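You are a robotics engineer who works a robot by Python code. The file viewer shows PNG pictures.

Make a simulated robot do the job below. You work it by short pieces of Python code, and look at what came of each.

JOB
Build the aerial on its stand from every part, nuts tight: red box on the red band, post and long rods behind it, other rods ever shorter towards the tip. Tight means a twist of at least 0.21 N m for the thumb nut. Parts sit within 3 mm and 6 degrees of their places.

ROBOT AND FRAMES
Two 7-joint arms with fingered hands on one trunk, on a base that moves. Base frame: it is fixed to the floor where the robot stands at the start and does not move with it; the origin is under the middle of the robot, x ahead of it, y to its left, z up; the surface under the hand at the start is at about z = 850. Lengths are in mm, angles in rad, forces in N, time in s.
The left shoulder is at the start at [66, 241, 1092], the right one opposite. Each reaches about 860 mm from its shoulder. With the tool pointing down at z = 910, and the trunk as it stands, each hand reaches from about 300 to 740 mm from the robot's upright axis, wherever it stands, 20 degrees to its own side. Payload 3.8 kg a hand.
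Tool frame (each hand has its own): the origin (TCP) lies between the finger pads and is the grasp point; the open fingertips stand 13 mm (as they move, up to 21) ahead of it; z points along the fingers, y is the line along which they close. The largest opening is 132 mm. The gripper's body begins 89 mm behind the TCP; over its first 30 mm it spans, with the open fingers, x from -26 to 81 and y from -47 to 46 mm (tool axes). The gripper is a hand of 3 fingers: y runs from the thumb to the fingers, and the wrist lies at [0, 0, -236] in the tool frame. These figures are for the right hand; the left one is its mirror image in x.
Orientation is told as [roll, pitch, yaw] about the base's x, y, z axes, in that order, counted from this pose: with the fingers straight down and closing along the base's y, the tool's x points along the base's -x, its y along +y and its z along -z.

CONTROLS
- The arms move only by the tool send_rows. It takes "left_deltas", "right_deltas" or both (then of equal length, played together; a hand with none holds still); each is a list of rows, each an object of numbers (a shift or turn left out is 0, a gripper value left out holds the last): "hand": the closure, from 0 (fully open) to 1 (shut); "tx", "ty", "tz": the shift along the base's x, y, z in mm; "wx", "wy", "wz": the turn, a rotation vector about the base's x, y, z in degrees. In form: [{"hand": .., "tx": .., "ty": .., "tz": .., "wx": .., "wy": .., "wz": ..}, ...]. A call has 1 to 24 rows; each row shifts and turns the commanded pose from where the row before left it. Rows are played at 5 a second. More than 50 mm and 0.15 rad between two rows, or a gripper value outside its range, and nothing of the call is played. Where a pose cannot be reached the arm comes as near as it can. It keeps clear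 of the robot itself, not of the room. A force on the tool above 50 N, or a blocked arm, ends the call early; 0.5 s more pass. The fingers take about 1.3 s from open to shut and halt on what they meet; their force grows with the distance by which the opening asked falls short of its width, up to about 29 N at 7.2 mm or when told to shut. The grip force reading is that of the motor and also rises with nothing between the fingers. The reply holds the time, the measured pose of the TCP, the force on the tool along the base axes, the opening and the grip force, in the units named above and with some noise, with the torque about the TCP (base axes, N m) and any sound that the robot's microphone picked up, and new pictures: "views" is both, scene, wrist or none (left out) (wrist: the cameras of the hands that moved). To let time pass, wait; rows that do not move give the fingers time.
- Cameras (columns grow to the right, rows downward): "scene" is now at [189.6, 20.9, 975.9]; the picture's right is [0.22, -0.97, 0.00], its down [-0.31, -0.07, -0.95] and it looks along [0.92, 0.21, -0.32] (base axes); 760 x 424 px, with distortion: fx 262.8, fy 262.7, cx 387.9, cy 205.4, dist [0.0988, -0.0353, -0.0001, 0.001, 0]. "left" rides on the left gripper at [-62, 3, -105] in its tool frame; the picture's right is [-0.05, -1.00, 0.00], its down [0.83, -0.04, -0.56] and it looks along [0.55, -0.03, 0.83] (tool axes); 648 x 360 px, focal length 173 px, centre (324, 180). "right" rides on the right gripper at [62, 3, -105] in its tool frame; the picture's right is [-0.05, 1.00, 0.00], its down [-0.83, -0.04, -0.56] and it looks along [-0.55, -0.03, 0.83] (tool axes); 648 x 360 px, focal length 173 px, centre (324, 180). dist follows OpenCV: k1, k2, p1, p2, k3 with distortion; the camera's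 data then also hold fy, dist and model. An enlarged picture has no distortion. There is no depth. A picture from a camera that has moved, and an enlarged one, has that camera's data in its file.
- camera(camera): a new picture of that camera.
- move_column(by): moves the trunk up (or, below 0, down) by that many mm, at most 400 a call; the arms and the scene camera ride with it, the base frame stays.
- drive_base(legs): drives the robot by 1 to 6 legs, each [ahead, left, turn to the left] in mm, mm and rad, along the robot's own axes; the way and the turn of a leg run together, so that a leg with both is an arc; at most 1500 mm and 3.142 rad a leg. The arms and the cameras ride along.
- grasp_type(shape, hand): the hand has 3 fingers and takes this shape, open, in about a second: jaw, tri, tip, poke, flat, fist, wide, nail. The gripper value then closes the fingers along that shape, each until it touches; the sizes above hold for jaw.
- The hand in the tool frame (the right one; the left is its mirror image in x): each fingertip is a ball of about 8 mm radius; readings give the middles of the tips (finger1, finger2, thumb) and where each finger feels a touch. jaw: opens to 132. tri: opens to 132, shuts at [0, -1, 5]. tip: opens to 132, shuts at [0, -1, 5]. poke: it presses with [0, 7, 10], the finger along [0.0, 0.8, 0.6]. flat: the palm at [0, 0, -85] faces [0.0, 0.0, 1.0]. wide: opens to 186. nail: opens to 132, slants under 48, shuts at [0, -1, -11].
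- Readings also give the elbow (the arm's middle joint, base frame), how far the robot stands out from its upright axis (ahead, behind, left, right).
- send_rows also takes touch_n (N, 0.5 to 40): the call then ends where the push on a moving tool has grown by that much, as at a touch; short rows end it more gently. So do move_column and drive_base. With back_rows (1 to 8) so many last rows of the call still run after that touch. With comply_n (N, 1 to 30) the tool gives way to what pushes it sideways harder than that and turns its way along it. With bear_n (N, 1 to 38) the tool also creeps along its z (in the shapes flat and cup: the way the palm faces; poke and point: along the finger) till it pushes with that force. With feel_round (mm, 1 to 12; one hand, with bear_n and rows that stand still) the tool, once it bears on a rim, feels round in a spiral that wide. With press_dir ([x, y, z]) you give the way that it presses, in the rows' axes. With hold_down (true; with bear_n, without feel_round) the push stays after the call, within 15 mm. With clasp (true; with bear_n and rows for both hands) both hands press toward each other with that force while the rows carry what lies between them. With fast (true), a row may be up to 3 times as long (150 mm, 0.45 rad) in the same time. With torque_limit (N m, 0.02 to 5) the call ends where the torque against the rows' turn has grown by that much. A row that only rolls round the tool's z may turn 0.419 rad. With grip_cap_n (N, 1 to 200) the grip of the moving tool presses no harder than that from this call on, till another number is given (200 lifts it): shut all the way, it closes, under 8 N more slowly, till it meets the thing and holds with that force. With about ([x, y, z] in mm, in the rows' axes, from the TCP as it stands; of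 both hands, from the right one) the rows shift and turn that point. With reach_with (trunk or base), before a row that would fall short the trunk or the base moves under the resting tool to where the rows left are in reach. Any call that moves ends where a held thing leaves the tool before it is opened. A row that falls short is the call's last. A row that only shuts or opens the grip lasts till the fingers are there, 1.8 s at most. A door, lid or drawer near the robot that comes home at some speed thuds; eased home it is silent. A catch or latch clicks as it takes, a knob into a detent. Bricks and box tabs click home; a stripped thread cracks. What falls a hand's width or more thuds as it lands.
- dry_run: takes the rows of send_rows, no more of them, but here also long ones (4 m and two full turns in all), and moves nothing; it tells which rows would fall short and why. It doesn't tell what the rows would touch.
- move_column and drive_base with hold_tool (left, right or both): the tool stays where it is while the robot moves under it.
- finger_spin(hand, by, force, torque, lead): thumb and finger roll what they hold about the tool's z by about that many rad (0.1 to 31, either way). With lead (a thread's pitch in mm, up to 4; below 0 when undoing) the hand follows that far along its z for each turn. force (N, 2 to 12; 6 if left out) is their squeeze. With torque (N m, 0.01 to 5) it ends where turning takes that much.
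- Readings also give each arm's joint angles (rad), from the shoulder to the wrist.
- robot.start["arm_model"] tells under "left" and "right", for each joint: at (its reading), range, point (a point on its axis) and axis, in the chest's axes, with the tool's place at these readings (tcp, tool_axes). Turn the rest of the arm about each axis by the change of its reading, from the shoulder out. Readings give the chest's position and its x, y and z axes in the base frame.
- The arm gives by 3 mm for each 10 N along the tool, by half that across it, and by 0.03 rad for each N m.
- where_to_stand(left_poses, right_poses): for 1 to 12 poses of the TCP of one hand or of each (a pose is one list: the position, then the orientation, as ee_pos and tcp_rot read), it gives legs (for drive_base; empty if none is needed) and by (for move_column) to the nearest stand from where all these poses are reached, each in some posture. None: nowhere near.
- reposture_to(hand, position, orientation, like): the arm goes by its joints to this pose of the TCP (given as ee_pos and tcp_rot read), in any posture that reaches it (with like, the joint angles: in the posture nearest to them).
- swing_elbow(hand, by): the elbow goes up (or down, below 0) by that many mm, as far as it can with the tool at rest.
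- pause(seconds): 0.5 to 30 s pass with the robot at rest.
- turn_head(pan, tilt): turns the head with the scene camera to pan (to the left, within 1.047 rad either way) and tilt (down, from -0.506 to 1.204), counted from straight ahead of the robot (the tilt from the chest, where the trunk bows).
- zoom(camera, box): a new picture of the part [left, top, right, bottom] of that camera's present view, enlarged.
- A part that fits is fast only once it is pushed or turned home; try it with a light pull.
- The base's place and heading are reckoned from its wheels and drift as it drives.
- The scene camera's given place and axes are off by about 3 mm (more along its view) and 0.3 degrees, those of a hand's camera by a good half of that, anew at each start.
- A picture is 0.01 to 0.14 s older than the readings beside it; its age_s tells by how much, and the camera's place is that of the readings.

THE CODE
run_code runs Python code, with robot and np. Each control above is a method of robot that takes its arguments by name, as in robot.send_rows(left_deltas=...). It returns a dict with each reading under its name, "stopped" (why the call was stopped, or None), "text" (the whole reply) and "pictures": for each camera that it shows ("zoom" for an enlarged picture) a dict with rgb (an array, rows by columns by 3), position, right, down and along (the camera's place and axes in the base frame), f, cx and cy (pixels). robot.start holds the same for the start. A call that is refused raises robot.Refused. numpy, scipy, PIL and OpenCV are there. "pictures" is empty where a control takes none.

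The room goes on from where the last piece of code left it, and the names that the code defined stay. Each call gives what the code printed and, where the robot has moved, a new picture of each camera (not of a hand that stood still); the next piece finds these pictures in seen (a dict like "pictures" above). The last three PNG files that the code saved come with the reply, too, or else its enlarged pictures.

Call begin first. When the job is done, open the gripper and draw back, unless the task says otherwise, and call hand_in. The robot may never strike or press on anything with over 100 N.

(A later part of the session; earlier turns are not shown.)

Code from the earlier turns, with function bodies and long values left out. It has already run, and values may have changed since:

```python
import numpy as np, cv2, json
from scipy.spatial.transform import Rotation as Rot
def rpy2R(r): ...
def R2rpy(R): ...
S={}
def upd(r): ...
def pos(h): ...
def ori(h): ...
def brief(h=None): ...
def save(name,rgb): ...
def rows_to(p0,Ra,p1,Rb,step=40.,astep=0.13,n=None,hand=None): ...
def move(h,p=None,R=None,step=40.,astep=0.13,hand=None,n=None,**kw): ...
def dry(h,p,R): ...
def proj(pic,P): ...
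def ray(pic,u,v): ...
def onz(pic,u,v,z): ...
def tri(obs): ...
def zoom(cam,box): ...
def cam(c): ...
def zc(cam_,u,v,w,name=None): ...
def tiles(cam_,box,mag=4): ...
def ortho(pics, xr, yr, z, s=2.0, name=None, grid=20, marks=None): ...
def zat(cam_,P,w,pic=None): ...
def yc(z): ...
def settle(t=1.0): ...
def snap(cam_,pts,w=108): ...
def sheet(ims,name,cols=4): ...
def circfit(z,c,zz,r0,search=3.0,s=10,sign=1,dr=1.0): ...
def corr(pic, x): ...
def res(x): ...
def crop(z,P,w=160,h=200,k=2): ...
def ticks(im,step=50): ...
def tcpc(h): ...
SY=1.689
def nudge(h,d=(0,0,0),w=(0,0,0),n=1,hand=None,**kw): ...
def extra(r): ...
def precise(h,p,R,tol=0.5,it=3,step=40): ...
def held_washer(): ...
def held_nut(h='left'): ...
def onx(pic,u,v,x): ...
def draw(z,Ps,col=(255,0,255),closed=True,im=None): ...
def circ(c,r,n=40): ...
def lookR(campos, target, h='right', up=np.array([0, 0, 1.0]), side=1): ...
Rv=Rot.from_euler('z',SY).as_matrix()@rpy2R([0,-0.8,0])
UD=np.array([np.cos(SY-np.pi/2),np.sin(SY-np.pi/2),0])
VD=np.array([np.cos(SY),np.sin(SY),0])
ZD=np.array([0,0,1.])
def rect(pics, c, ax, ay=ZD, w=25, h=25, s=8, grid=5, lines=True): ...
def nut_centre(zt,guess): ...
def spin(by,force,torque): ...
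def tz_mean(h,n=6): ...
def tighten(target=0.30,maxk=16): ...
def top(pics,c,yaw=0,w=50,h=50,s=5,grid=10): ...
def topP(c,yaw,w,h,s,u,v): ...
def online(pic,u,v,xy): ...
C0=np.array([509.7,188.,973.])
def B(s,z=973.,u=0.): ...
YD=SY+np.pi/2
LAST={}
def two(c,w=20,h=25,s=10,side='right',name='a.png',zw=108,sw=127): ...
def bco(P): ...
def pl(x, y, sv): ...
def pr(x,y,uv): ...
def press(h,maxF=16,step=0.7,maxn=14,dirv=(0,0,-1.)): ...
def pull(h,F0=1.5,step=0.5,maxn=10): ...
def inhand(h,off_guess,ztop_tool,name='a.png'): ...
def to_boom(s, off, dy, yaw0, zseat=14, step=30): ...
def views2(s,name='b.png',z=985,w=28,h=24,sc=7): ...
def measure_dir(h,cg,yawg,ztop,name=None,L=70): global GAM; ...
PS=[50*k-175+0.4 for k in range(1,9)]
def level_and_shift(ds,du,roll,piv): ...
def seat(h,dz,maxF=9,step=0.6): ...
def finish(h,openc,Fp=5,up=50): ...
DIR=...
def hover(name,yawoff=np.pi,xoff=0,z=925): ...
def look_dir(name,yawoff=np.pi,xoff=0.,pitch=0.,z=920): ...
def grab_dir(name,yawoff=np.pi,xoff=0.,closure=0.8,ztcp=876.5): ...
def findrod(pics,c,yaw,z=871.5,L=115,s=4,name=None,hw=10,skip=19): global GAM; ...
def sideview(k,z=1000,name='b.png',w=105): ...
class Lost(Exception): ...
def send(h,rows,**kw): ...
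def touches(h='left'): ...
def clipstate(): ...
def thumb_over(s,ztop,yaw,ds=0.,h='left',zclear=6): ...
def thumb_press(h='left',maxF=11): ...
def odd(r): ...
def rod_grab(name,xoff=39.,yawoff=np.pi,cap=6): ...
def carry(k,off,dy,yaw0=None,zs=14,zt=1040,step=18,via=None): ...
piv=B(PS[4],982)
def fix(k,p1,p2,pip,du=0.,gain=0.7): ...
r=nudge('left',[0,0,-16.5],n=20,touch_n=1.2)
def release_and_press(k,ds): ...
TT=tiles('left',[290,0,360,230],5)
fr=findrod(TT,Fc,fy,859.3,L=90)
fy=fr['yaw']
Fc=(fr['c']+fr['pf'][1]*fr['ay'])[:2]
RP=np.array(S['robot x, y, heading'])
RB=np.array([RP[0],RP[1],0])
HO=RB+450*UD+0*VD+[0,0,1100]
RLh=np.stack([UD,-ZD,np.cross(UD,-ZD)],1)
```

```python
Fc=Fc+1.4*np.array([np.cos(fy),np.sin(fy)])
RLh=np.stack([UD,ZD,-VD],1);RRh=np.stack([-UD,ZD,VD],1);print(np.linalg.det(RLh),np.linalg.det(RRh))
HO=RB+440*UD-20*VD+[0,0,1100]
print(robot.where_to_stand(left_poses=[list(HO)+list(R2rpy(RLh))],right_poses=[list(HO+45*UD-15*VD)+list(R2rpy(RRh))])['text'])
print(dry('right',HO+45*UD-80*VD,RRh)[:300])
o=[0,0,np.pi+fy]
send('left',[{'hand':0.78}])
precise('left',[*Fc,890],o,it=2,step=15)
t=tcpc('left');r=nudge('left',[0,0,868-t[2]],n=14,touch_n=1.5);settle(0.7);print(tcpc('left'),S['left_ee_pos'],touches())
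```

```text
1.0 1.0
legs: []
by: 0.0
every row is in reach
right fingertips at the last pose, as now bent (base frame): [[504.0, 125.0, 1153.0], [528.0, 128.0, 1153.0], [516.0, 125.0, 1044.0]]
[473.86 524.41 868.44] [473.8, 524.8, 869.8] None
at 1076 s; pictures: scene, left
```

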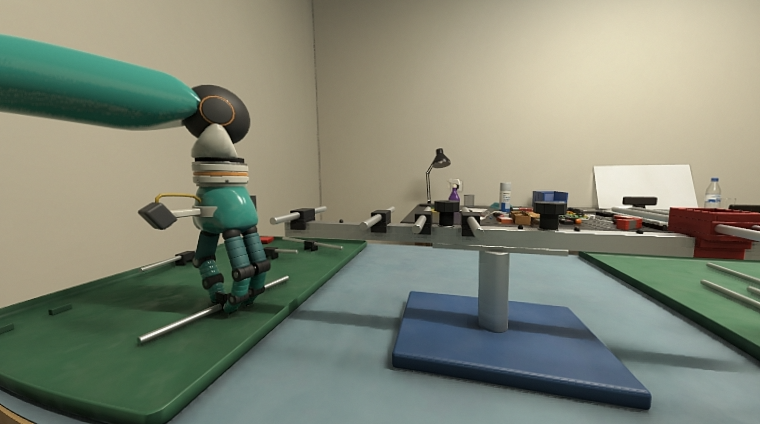

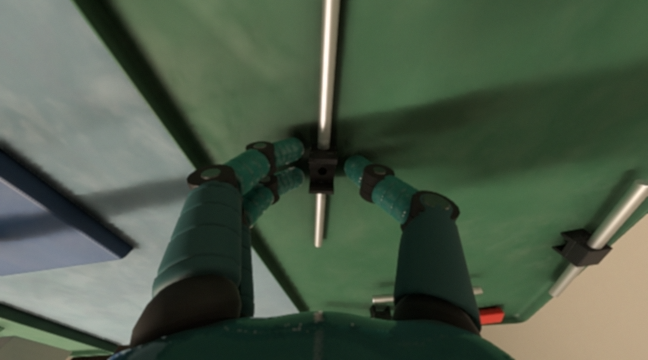

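```python
r=send('left',[{'hand':1.0}],grip_cap_n=15);print(touches(),S['left_finger_gap'],S['left_finger_force'],S['left_mean force'])
zF=0.5*(tcpc('left')[2]+pos('left')[2]);print(zF)
nudge('left',[0,0,8],n=3);print(touches());settle(3);print(touches())
move('left',[Fc[0],Fc[1]+15,1100],step=18);print(touches())
print(dry('left',HO+100*VD,RLh)[:300])
upd(robot.turn_head(pan=0.0,tilt=-0.25))
move('left',HO+250*VD,[0,0,YD],step=18);move('left',HO,RLh,step=15,astep=0.08);print(touches());settle(1);brief('left')
```

```text
[[-10.6, 8.4, 4.9], [11.9, 8.4, 4.2], [0.2, -8.8, 3.2]] 16.4 15.1 [-0.03, -0.19, 0.16]
869.1217603759408
[[-10.8, 8.5, 5.0], [11.7, 9.5, 3.2], [0.6, -8.9, 3.4]]
[[-11.7, 7.3, 4.8], [12.0, 9.3, 3.0], [0.6, -9.0, 3.3]]
[[-11.1, 8.8, 5.1], [12.0, 8.8, 4.0], [0.6, -9.3, 2.8]]
every row is in reach
left fingertips at the last pose, as now bent (base frame): [[439.0, 288.0, 1113.0], [463.0, 292.0, 1114.0], [450.0, 291.0, 1083.0]]
[[-11.2, 8.0, 5.0], [12.3, 9.3, 4.0], [0.0, -10.0, 2.7]]
left pos [463.5, 194.4, 1097.9] rot [1.569, 0.001, -3.023] F [0.3, -0.1, -0.9] T [-0.04, -0.01, -0.01] gap 16.3 gf 15.0 stopped None
at 1095 s; pictures: scene, left
```

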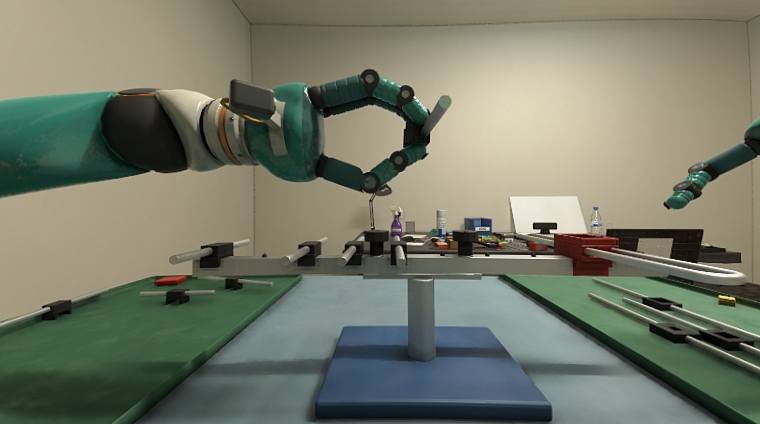

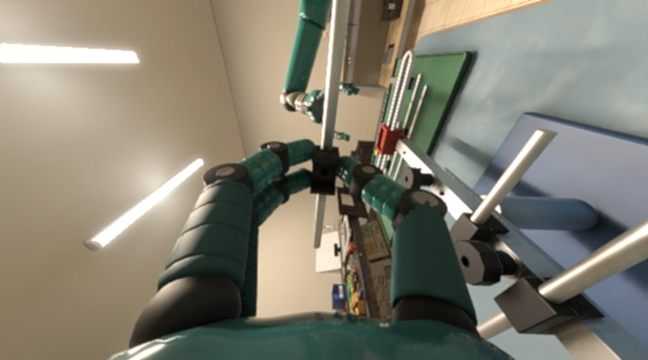

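```python
tl=0.5*(tcpc('left')+pos('left'));print(tl)
PR=tl-14.5*VD+45*UD
move('right',PR-170*VD,RRh,step=25,astep=0.1)
send('right',[{'hand':0.78}])
precise('right',PR-45*VD,RRh,it=1,step=20);brief('right')
c=tl-10*VD
a=snap('right',[c+15*UD],200)[0];b=snap('scene',[c],160)[0]
sheet([rect(a,c,UD,w=60,h=25,s=5),rect(b,c,-VD,w=30,h=25,s=5)],'a.png',2)
```

```text
[ 463.38  194.29 1099.14]
right pos [515.6, 140.2, 1097.0] rot [1.572, -0.002, 0.119] F [1.1, -0.3, 0.6] T [0.0, -0.02, -0.03] gap 28.1 gf 0.1 stopped None
at 1105 s; pictures: scene, right, a.png
```

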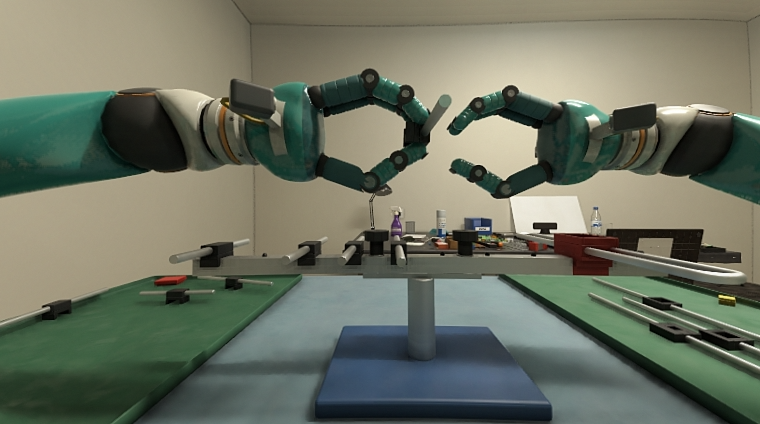

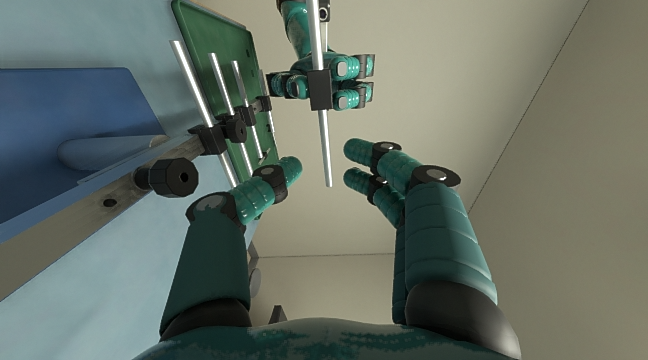

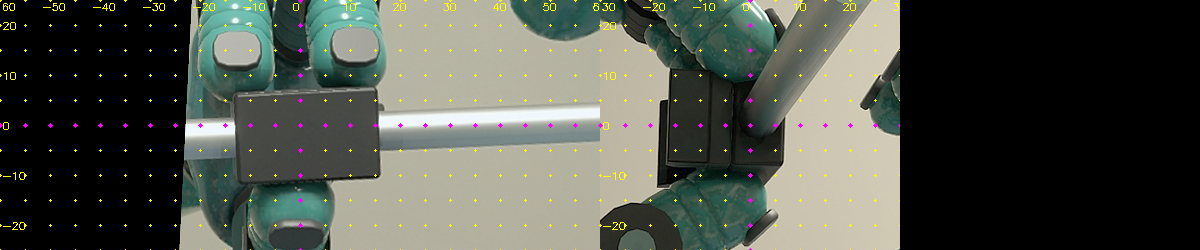

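```python
RR2=Rot.from_rotvec(-0.045*VD).as_matrix()@RRh
PR2=c+46.3*UD+[0,0,0.2]-4.7*VD
precise('right',PR2-20*VD,RR2,it=1,step=10)
move('right',PR2,RR2,step=4,touch_n=2);settle(0.8)
def rodview(h,name='a.png'):
    t=tcpc(h);R=ori(h);cc=t+R@np.array([0,0,4.7]);sx=1 if h=='right' else -1
    a=snap(h,[cc+R[:,0]*sx*15],220)[0];b=snap('scene',[cc],127)[0]
    sheet([rect(a,cc,R[:,0],-R[:,1]*(1),w=65,h=22,s=5),rect(b,cc,-VD,w=22,h=22,s=5)],name,2)
    print(t,pos(h))
rodview('right')
```

```text
[ 510.19  182.21 1100.51] [ 511.2  184.8 1098.9]
at 1110 s; pictures: scene, right, a.png
```

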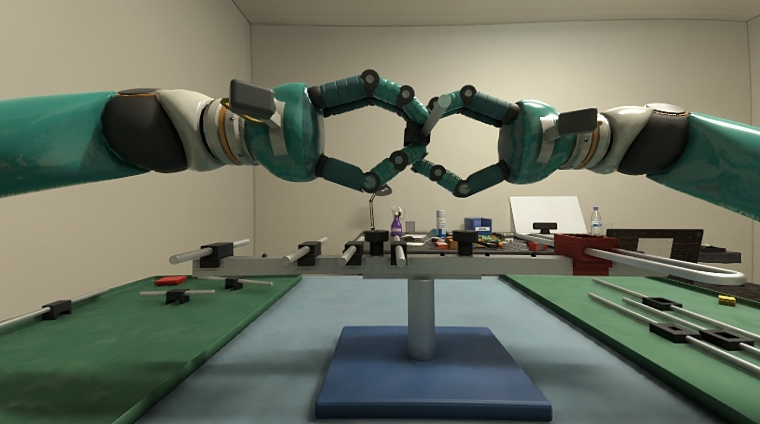

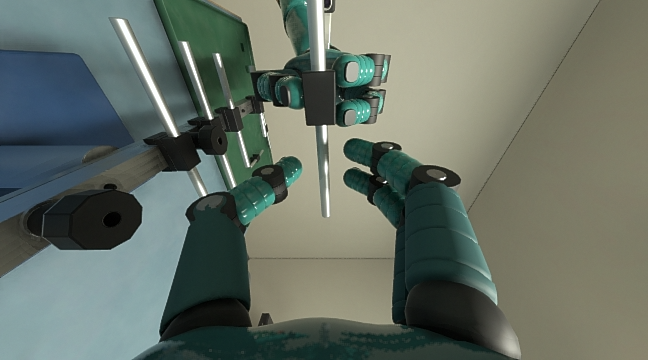

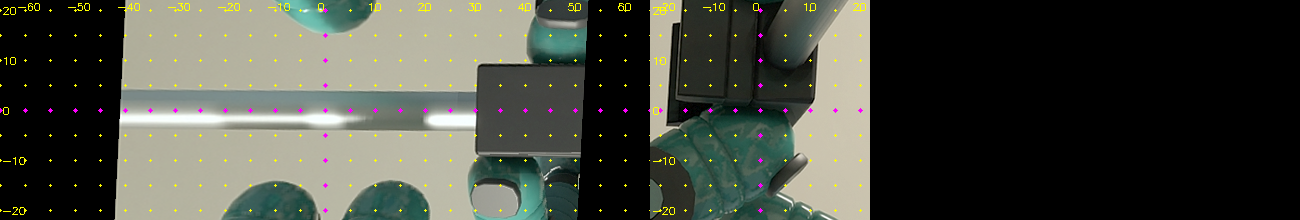

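```python
send('right',[{'hand':0.87}]);settle(0.5)
r=send('right',[{'hand':1.0}],grip_cap_n=6);
for i in range(3): print(touches('right'),S['right_fingertips'],S['right_finger_force'],S['right_mean force'],touches('left'))
```

```text
[[11.2, 4.6, 6.5], [-10.8, 3.1, 6.4], [0.3, -3.7, 5.1]] [[12.4, 10.1, 6.1], [-11.6, 8.3, 4.4], [0.3, -11.1, 3.6]] 6.4 [0.09, 0.09, 0.6] [[-11.2, 8.1, 5.1], [12.2, 9.0, 3.9], [0.1, -9.9, 2.5]]
[[11.5, 4.5, 6.6], [-11.3, 2.9, 7.1], [0.5, -4.7, 5.7]] [[12.4, 10.1, 6.1], [-11.6, 8.3, 4.4], [0.3, -11.1, 3.6]] 6.1 [-0.11, -0.22, 0.66] [[-11.6, 7.7, 4.5], [11.6, 9.6, 3.8], [0.4, -9.2, 4.2]]
[[12.4, 4.0, 6.4], [-11.0, 3.2, 6.3], [0.2, -4.3, 5.8]] [[12.4, 10.1, 6.1], [-11.6, 8.3, 4.4], [0.3, -11.1, 3.6]] 6.3 [-0.13, -0.03, 0.42] [[-10.9, 8.1, 5.3], [11.6, 9.5, 4.2], [0.0, -10.0, 4.2]]
at 1115 s; pictures: scene, right
```

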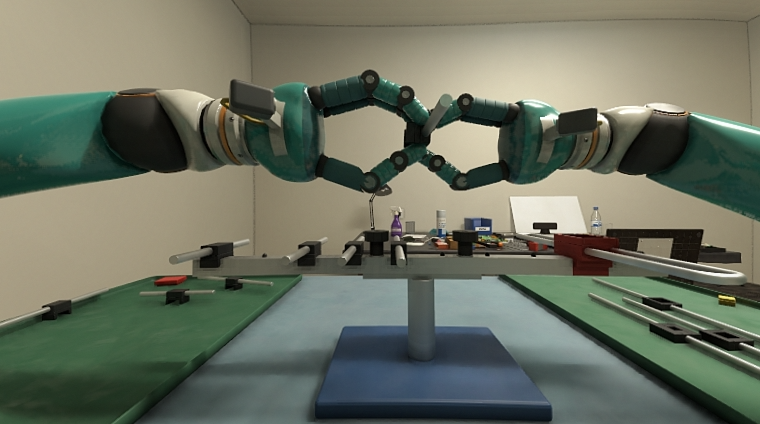

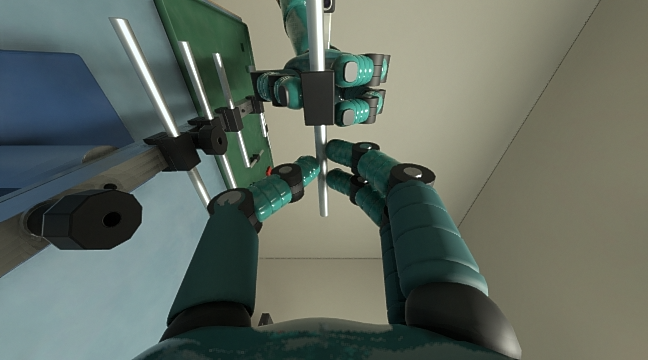

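```python
def tmean(h,n=4):
    L=[]
    for i in range(n):
        s_=touches(h)
        try: L.append(np.array(json.loads(s_)))
        except Exception: print(s_)
    return np.mean(L,0).round(1).tolist() if L else None
send('right',[{'hand':0.86}]);settle(0.5)
nudge('right',2.0*VD);settle(0.7)
r=send('right',[{'hand':1.0}],grip_cap_n=6)
print(tmean('right'),S['right_finger_force'],S['right_mean force'])
```

```text
[[11.8, 4.1, 5.4], [-11.2, 4.0, 6.2], [0.2, -4.1, 5.0]] 6.0 [-0.28, -0.12, 0.0]
at 1122 s; pictures: scene
```

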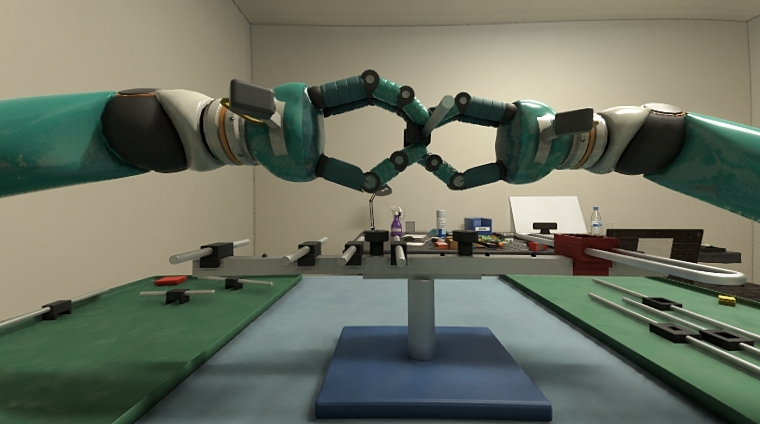

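```python
send('right',[{'hand':0.86}]);settle(0.5)
nudge('right',1.2*VD);settle(0.7)
r=send('right',[{'hand':1.0}],grip_cap_n=6)
print(tmean('right'),S['right_finger_force'],S['right_mean force'])
```

```text
[[10.8, 4.6, 4.1], [-12.2, 4.9, 4.2], [-0.5, -3.0, 3.4]] 5.9 [-0.05, 0.36, -0.02]
at 1128 s; pictures: scene
```

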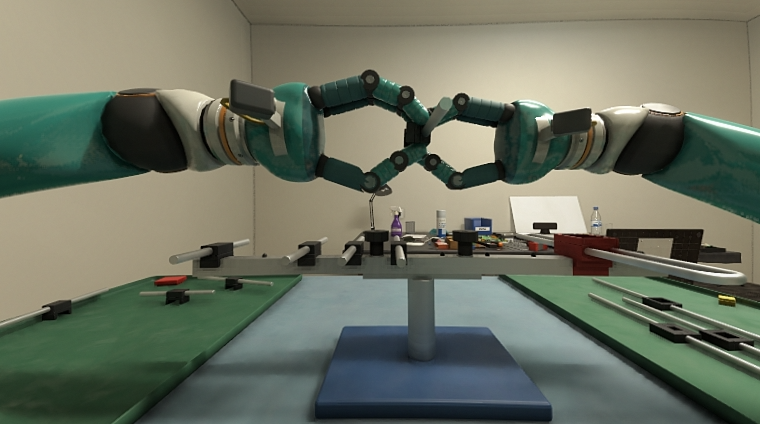

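```python
r=send('left',[{'hand':0.78}],grip_cap_n=200);odd(r);print(tmean('right',2),touches('left'))
send('left',[{'hand':0.7}])
nudge('left',90*VD,n=6);print(tmean('right',2))
# left hand becomes the side camera, beyond the tip
RvL=Rot.from_euler('z',SY).as_matrix()@rpy2R([0,0.8,0])
print(RvL[:,2],dry('left',B(200,1085),RvL)[:200])
move('right',pos('right')-40*VD+[0,0,-20],[0,0,SY-np.pi/2],step=10,astep=0.08);print(tmean('right',2));brief('right')
```

```text
[[11.4, 3.8, 4.0], [-12.0, 5.0, 4.2], [0.3, -2.9, 3.0]] None
[[11.1, 3.1, 2.6], [-12.6, 5.1, 4.2], [0.3, -3.8, 4.1]]
[ 0.08 -0.71 -0.7 ] every row is in reach
left fingertips at the last pose, as now bent (base frame): [[457.0, 387.0, 1074.0], [459.0, 371.0, 1092.0], [514.0, 387.0, 1084.0]]
[[10.8, 4.0, 3.8], [-12.0, 5.1, 4.2], [-0.2, -3.4, 2.8]]
right pos [515.8, 148.0, 1081.7] rot [0.0, -0.001, 0.114] F [-0.1, -0.7, 0.2] T [0.01, -0.03, -0.01] gap 2.4 gf 5.6 stopped None
at 1139 s; pictures: scene, right, left
```

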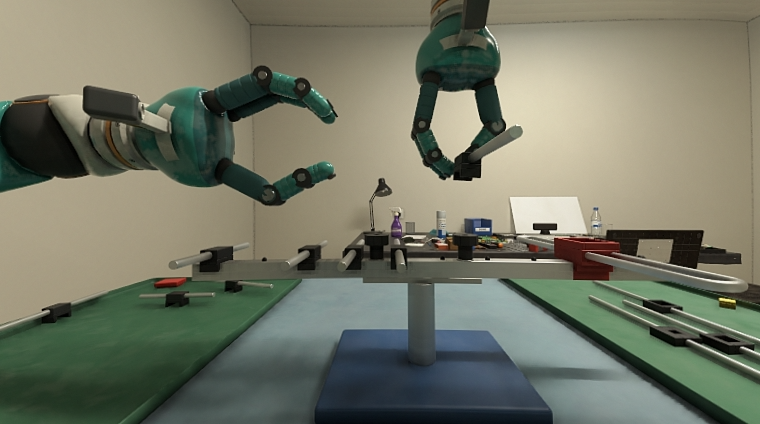

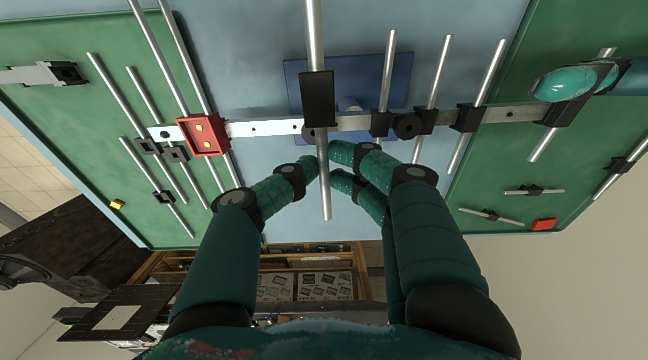

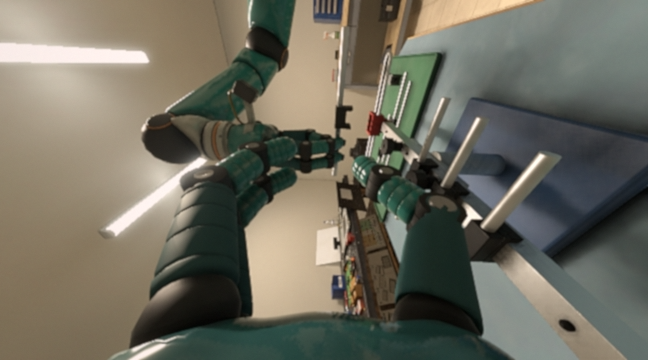

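```python
t=tcpc('right');R=ori('right');cc=t+R@np.array([45.6,0,-1.5])
a=snap('right',[cc+R[:,0]*-15],260)[0]
save('a.png',rect(a,cc,-R[:,0],R[:,1],w=75,h=16,s=6))
off=np.array([45.6,0.3,-1.5]);YR=SY-np.pi/2
tg,R=to_boom(PS[1],off,0,YR,18)
move('right',[tg[0],tg[1],1050],R,step=12)
move('left',B(170,1085),RvL,step=25,astep=0.1)
upd(robot.turn_head(pan=-0.35,tilt=0.1))
precise('right',tg+[0,0,18],R,it=1,step=10);precise('right',tg,R,it=1,step=6);print(tmean('right',1))
def views2(s,name='b.png',z=985,w=28,h=24,sc=7,hand='left'):
    c=B(s,z);b=snap('scene',[c],127)[0];a=snap(hand,[B(s,980)],190)[0]
    LAST.update(c=c,w=w,h=h,s=sc,a=a,b=b,ax=UD)
    sheet([rect(a,B(s,973),-VD,UD,w=w,h=h,s=sc),rect(b,c,-VD,w=w,h=h,s=sc)],name,2)
def sideview(k,z=1000,name='b.png',w=105,hand='right'):
    s_=PS[k] if isinstance(k,int) else k
    p=cam(hand);uv=proj(p,[B(s_,z,-w),B(s_,z,w),B(s_,z+22),B(s_,z-22)])
    TT=tiles(hand,[uv[:,0].min(),uv[:,1].min(),uv[:,0].max(),uv[:,1].max()],6)
    save(name,rect(TT,B(s_,z),UD,w=w,h=22,s=4.5,grid=10))
views2(PS[1],name='c.png',hand='right');sideview(1,hand='left')
```

```text
[[10.2, 5.3, 4.1], [-12.0, 4.1, 4.5], [0.2, -3.4, 3.8]]
at 1152 s; pictures: scene, right, left, a.png, c.png, b.png
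```

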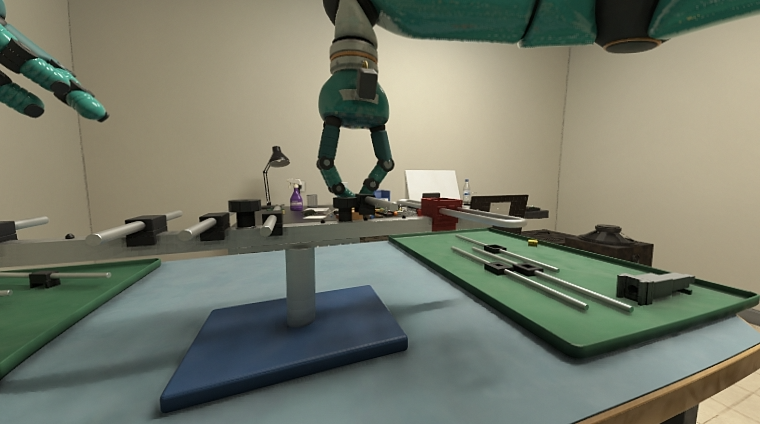

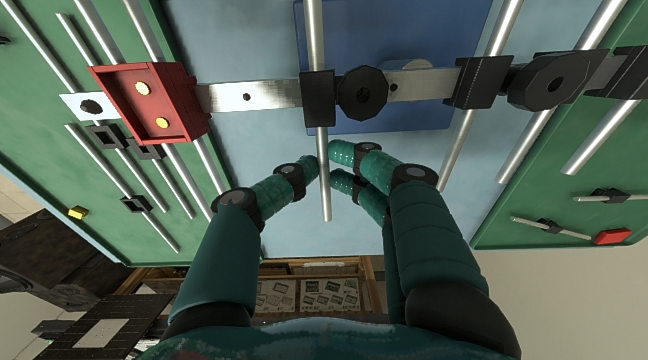

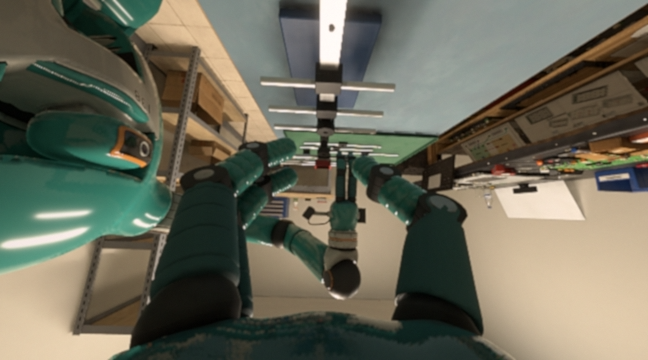

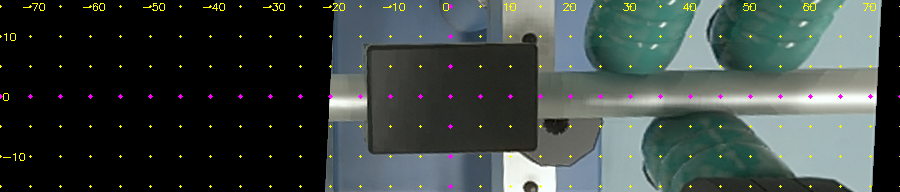

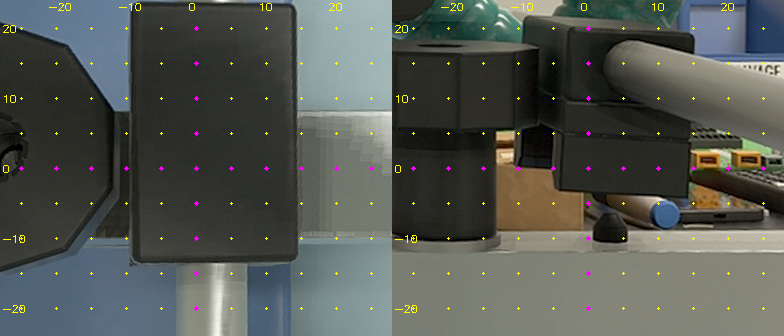

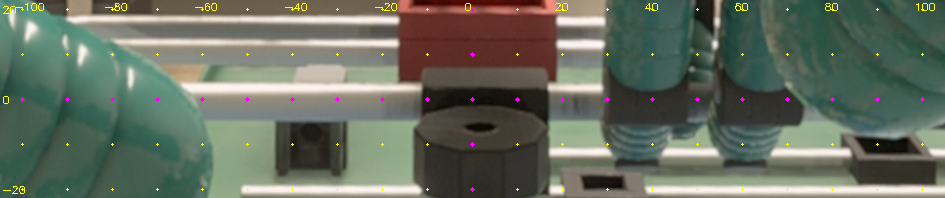

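```python
def fixh(h,s_,p1,p2,pip,du=0.,dyaw=0.,pitch=0.,gain=0.7,uface=-13.8):
    g1,g2=pr(*p1,uface+du),pr(*p2,uface+du);pp=pr(*pip,0)
    ds=(g1+g2)[1]/2-pp[1];roll=(g1[2]-g2[2])/(g1[1]-g2[1]);print('ds',round(ds,2),'roll',round(roll,3),'w',round(g1[1]-g2[1],1),'z',round((g1+g2)[2]/2,1),'pip',pp)
    if abs(ds)<1.5: ds*=gain
    piv=B(s_,973+(g1+g2)[2]/2)
    nudge(h,-ds*VD-du*gain*UD,-roll*UD+pitch*VD+np.array([0,0,dyaw]),about=(piv-tcpc(h)).tolist(),n=2);settle(0.6)
    return (g1+g2)[2]/2
zz=fixh('right',PS[1],(559,192),(688,197),(610,232),1.0,-0.008)
nudge('right',[0,0,-5],n=3);settle(0.6)
views2(PS[1],name='c.png',hand='right')
```

```text
ds 1.57 roll 0.039 w 17.6 z 10.0 pip [  0.   -77.74   2.86]
at 1155 s; pictures: scene, right, c.png
```

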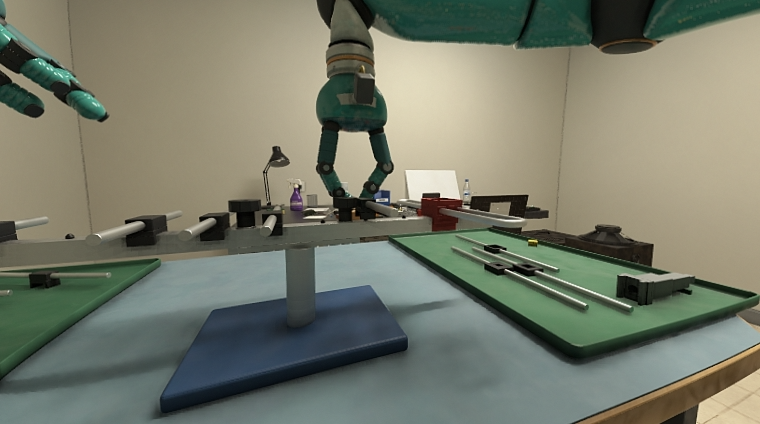

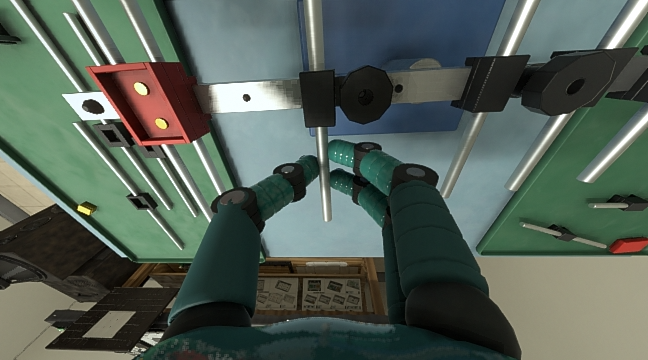

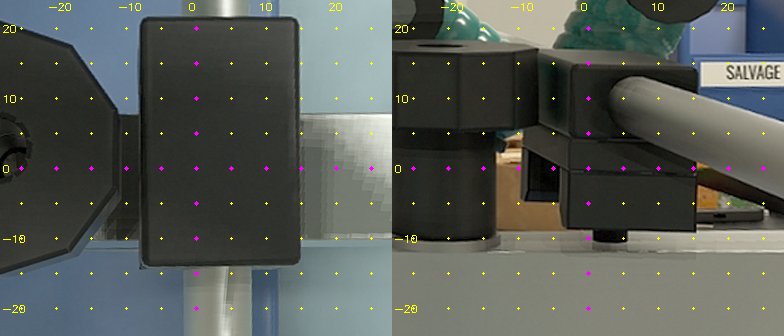

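```python
zz=fixh('right',PS[1],(568,229),(696,231),(610,235),0.3)
r=nudge('right',[0,0,-(zz+6.8)],n=16,touch_n=1.2);odd(r);print(touches('right'),tcpc('right'),S['right_mean force'])
views2(PS[1],z=980,h=20,name='c.png',hand='right')
```

```text
ds 0.61 roll 0.016 w 17.5 z 5.3 pip [  0.   -77.74   2.43]
[[10.8, 4.4, 3.4], [-11.7, 5.2, 4.8], [0.2, -2.9, 2.5]] [562.73 116.93 987.11] [0.03, 0.31, 0.18]
at 1160 s; pictures: scene, right, c.png
```

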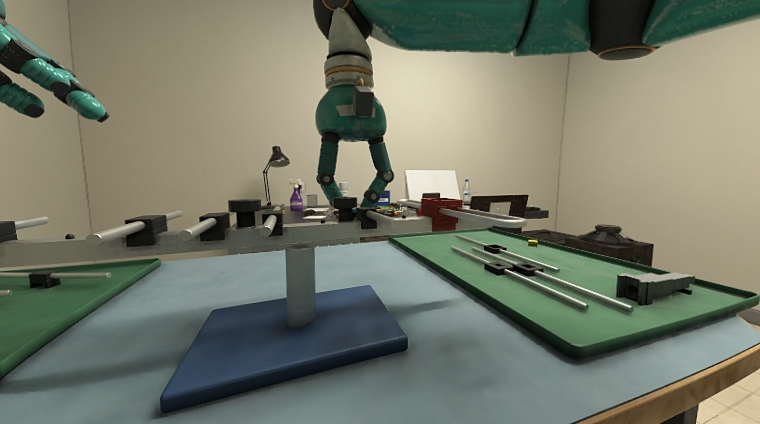

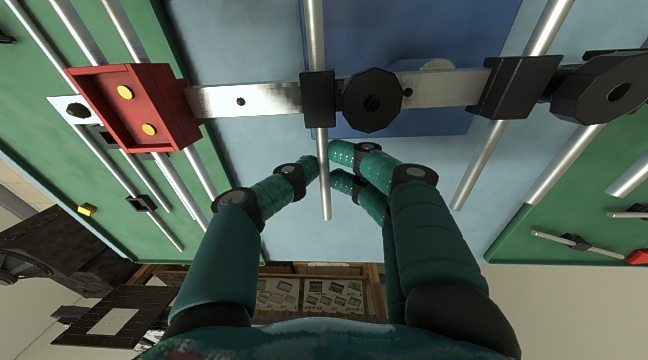

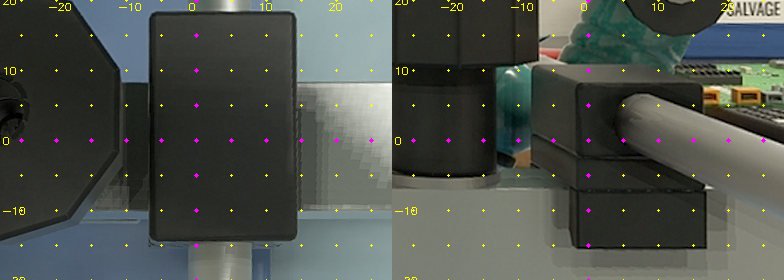

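```python
r=send('right',[{'hand':0.84}],grip_cap_n=200);odd(r);settle(0.5)
nudge('right',[0,0,60],n=6)
send('right',[{'hand':0.0}])
thumb_over(PS[1],987.5,SY-np.pi,-4.2,h='right')
views2(PS[1],z=992,h=20,name='a.png',hand='right')
ok=thumb_press('right')
nudge('right',[0,0,60],n=5);settle(0.5)
sideview(1,z=985,hand='left');views2(PS[1],z=980,h=20,name='c.png',hand='right')
```

```text
STOPPED: stopped in row 10 (right hand): the force on the tool changed by as much as was asked; the commanded pose now 
   >> ['heard: snap']
[ 591.96  119.05 1000.49] [-0.47, 0.4, 2.02] [-, -, [0.7, -75.1, 11.9]]
0 1000.6 [-0.53  0.45  2.39]
1 999.9 [-0.03 -0.02  3.38]
2 1001.0 [0.58 0.32 4.61]
snap [-, -, [-0.1, -74.4, 11.5]]
at 1182 s; pictures: scene, right, a.png, b.png, c.png
```

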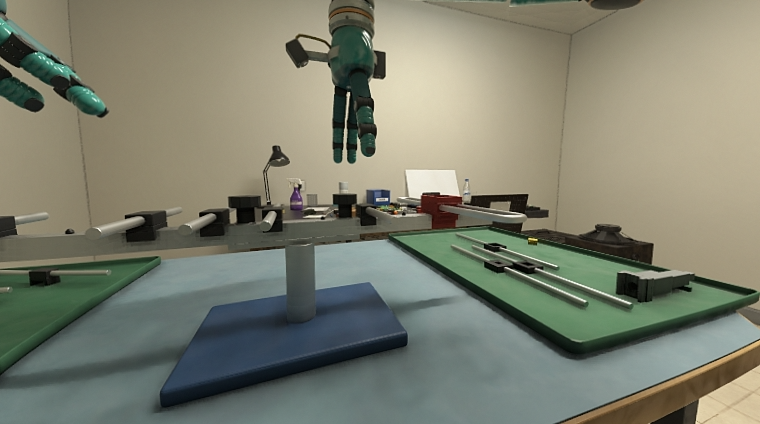

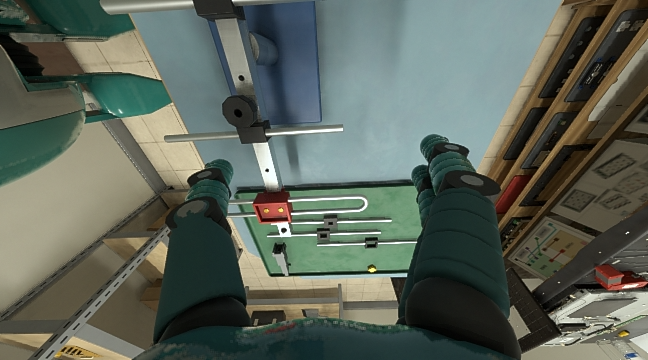

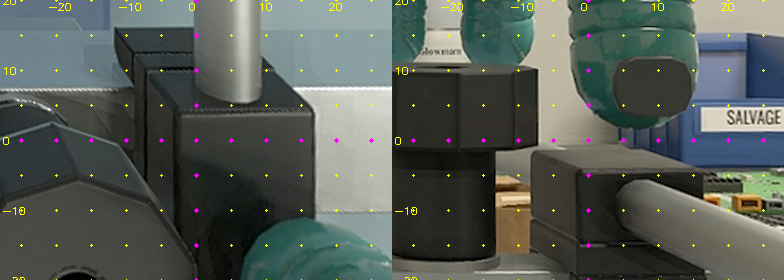

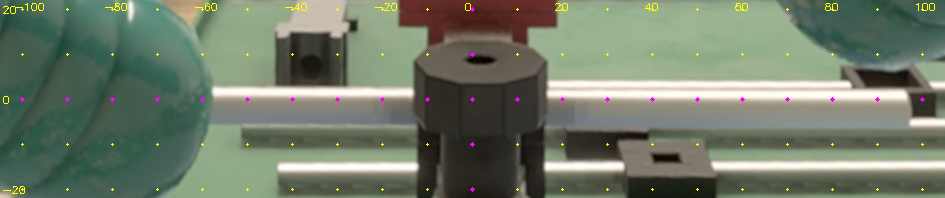

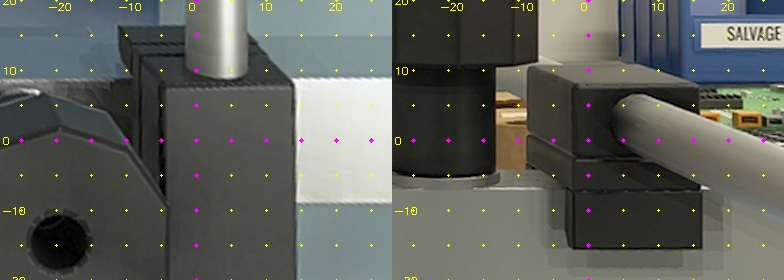

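```python
move('right',RB+430*UD-250*VD+[0,0,1100],[0,0,YR],step=30)
move('left',RB+430*UD+300*VD+[0,0,1100],[0,0,YD],step=30,astep=0.12)
print(S['stands out'])
r=upd(robot.drive_base(legs=[[30,140,0],[0,0,-0.45]]));print(r['stopped'],S['robot x, y, heading'],S['stands out']);odd(r)
settle(1)
for n_ in 'CBA':
    print(n_,end=' ');hover(n_,xoff=39 if n_=='C' else 0)
for y in (0.28,0.28+np.pi/2): print('lid',dry('left',[765,748,868],[0,0,np.pi+y])[:200])
print('box',dry('left',B(-181,1005),[0,0,YD])[:200])
```

```text
[483.0, 280.0, 564.0, 543.0]
None [37.3, 308.7, -0.308] [484.0, 280.0, 564.0, 543.0]
C every row is in reach
left fingertips at the last pose, as now bent (base frame): [[622.0, 745.0, 870.0], [645.0, 751.0, 871.0], [621.0, 803.0, 872.0]]
B every row is in reach
left fingertips at the last pose, as now bent (base frame): [[691.0, 621.0, 870.0], [688.0, 645.0, 871.0], [634.0, 627.0, 872.0]]
A every row is in reach
left fingertips at the last pose, as now bent (base frame): [[766.0, 567.0, 870.0], [772.0, 590.0, 871.0], [714.0, 591.0, 872.0]]
lid left hand would fall short: row 5 (row 5: the arm is stretched; short by 14.0 mm and 0.017 rad; the last pose is in reach with the trunk moved by -50.0 mm; with reach_with the robot looks for a place 
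lid left hand would fall short: row 8 (row 8: the arm is stretched; short by 15.0 mm and 0.07 rad; the last pose is in reach with the trunk moved by -50.0 mm; with reach_with the robot looks for a place f
box every row is in reach
left fingertips at the last pose, as now bent (base frame): [[521.0, -20.0, 1000.0], [545.0, -17.0, 1001.0], [527.0, 37.0, 1002.0]]
at 1193 s; pictures: scene, right, left
```

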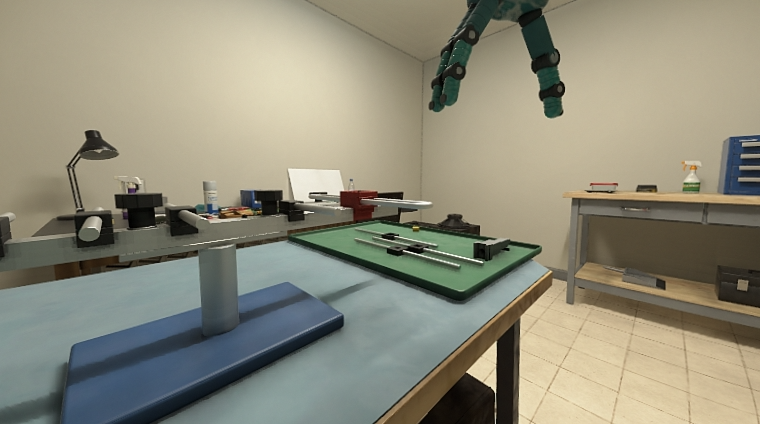

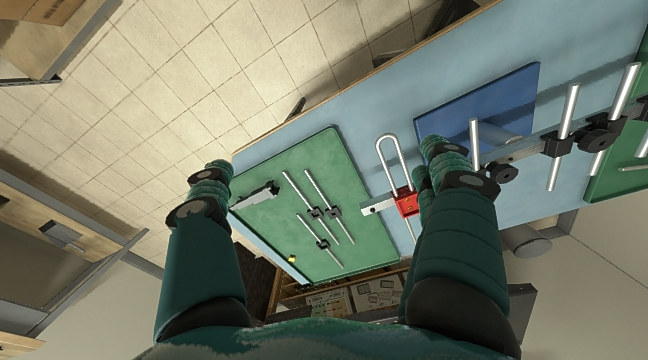

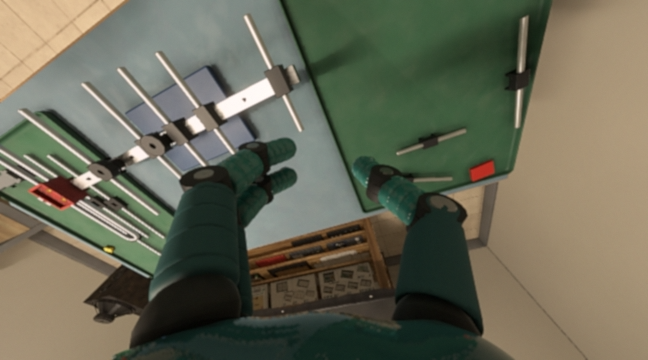

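```python
pp=[]
for k in (6,2,0):
    move('left',B(PS[k],1045,45),[0,0,YD],step=30);settle(1)
    z=snap('left',[B(PS[k],974)])[0];P,r_,q=circfit(z,B(PS[k]),974,2.5,search=9,s=6,sign=1,dr=0.5);print(k,P,r_,q,bco(P));pp.append(P)
pp=np.array(pp);d=pp[0]-pp[2];print(np.arctan2(d[1],d[0]),np.linalg.norm(d))
save('a.png',rect(z,B(PS[0],974),-VD,UD,w=20,h=15,s=8))
```

```text
6 [487.63 368.34 974.  ] 2.5114667685841034 5.368405044682421 [ -0.65 181.68   1.  ]
2 [513.01 169.32 974.  ] 2.5047881727641994 5.071592042955022 [  1.09 -18.94   1.  ]
0 [526.51  70.6  974.  ] 2.478868347817988 6.338821198743316 [   2.85 -118.56    1.  ]
1.7006554083023944 300.26373500259865
at 1200 s; pictures: scene, left, a.png
```

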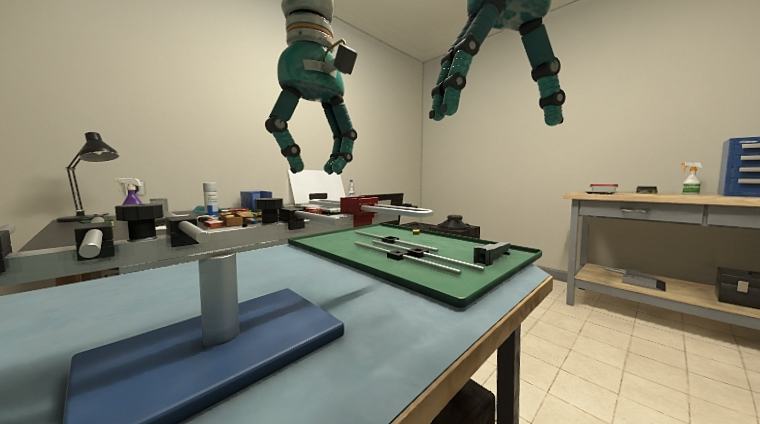

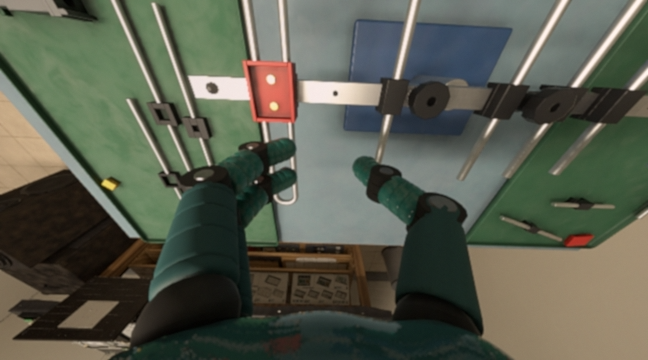

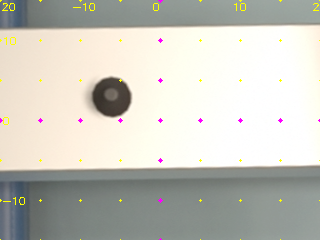

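```python
def set_frame(pts,ss):
    global SY,UD,VD,C0,YD,YR,Rv,RvL
    pts=np.array(pts)[:,:2];ss=np.array(ss,float)
    old=(C0.copy(),UD.copy(),VD.copy(),SY)
    d=np.polyfit(ss,pts,1)[0];SY=np.arctan2(d[1],d[0])
    VD=np.array([np.cos(SY),np.sin(SY),0]);UD=np.array([np.sin(SY),-np.cos(SY),0])
    C0=np.r_[(pts-ss[:,None]*VD[:2]).mean(0),973.];YD=SY+np.pi/2;YR=SY-np.pi/2
    Rv=Rot.from_euler('z',SY).as_matrix()@rpy2R([0,-0.8,0]);RvL=Rot.from_euler('z',SY).as_matrix()@rpy2R([0,0.8,0])
    print('frame',C0,SY)
    def T(p):
        q=np.r_[p[:2],0]-np.r_[old[0][:2],0];return (C0+(q@old[1])*UD+(q@old[2])*VD)[:2]
    return T,SY-old[3]
PS=[50.*k-175 for k in range(1,9)]
Tm,dY=set_frame(pp,[175,-25,-125])
for n_ in 'CBA': c,yaw,k=DIR[n_];DIR[n_]=(Tm(np.array(c,float)).tolist(),yaw+dY,k)
LID=Tm(np.array([765,748.]))
move('right',B(-340,1040,-10),Rv,step=30,astep=0.12)
look_dir('C',xoff=20);
```

```text
frame [510.12 194.49 973.  ] 1.7002295096853188
C [584.35 776.39 876.5 ] 0.2461126174281384 (8.25, 408, -69.875, 69.875)
at 1213 s; pictures: scene, right, left, a.png
```

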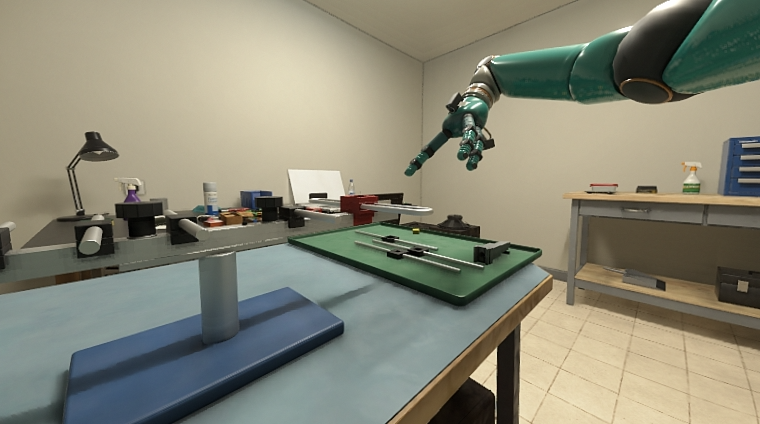

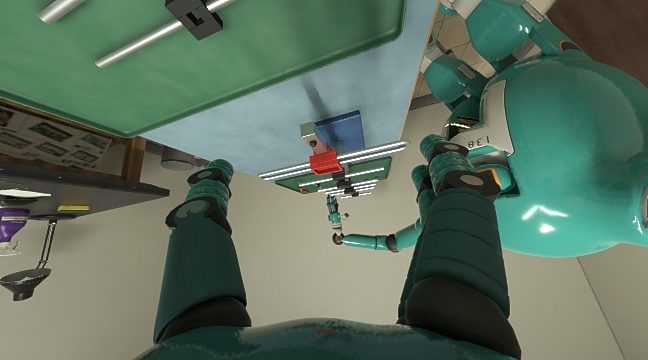

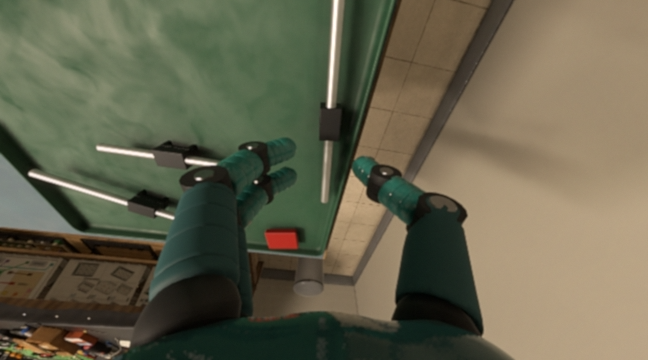

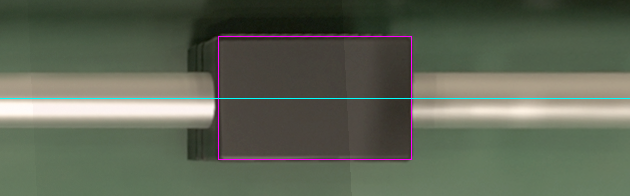

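```python
brief('right');print(S['right_joint angles'])
TT=tiles('left',[300,40,400,200],5)
c,yaw,k=DIR['C']
save('a.png',rect(TT,[*c,865],np.array([np.cos(yaw),np.sin(yaw),0]),np.array([-np.sin(yaw),np.cos(yaw),0]),w=70,h=40,s=5,grid=10))
```

```text
right pos [522.2, -134.4, 1045.7] rot [0.124, -0.72, 1.367] F [0.1, 0.3, 0.0] T [-0.02, -0.01, 0.02] gap 131.6 gf 0.2 stopped None
[1.724, 0.946, -0.648, 0.634, 1.869, -2.009, -3.011]
at 1213 s; pictures: a.png
```

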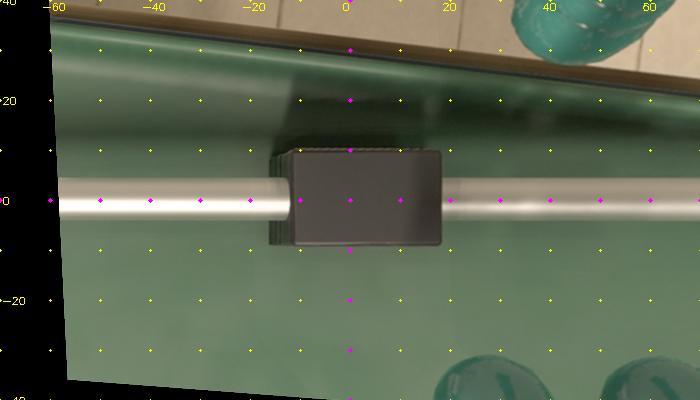

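```python
c,yaw,k=DIR['C'];c=np.array(c);ax=np.array([np.cos(yaw),np.sin(yaw)])
P=np.r_[c-39*ax,935]
move('left',P,[0,0,yaw+1.5*np.pi],step=20)
print(dry('left',P-[0,0,59],[0,0,yaw])[:200])
move('left',P,[0,0,yaw]);print(S['left_joint angles']);brief('left')
off,dy=rod_grab('C',xoff=-39,yawoff=0.)
```

```text
every row is in reach
left fingertips at the last pose, as now bent (base frame): [[550.0, 796.0, 870.0], [526.0, 790.0, 871.0], [552.0, 739.0, 872.0]]
[1.127, 2.142, -1.145, 1.695, 2.03, -1.232, 2.0]
left pos [545.9, 766.5, 934.9] rot [0.001, 0.002, 0.25] F [1.1, -0.1, -0.2] T [0.03, 0.0, -0.01] gap 39.3 gf 0.0 stopped None
off [-42.01  -1.75   1.6 ] dy -0.002 ey -1.65 ez -1.68 (8.5, 244, -48.375, 69.875)
off [-42.86   0.59  -0.38] dy 0.006 ey 0.31 ez 0.4 (8.25, 206, -45.875, 69.875)
[[-12.0, 3.7, 5.4], [11.3, 3.1, 5.0], [0.8, -3.4, 5.1]] 2.1 5.9
[[-12.1, 3.4, 5.6], [11.0, 3.4, 5.5], [0.7, -4.8, 5.7]]
[[-12.6, 3.7, 5.4], [10.8, 3.1, 5.2], [-0.2, -3.6, 5.1]]
in hand [-42.97   0.75  -0.38] dyaw 0.0298 width (8.0, 155, -43.125, 69.875)
at 1233 s; pictures: scene, left, a.png, b.png
```

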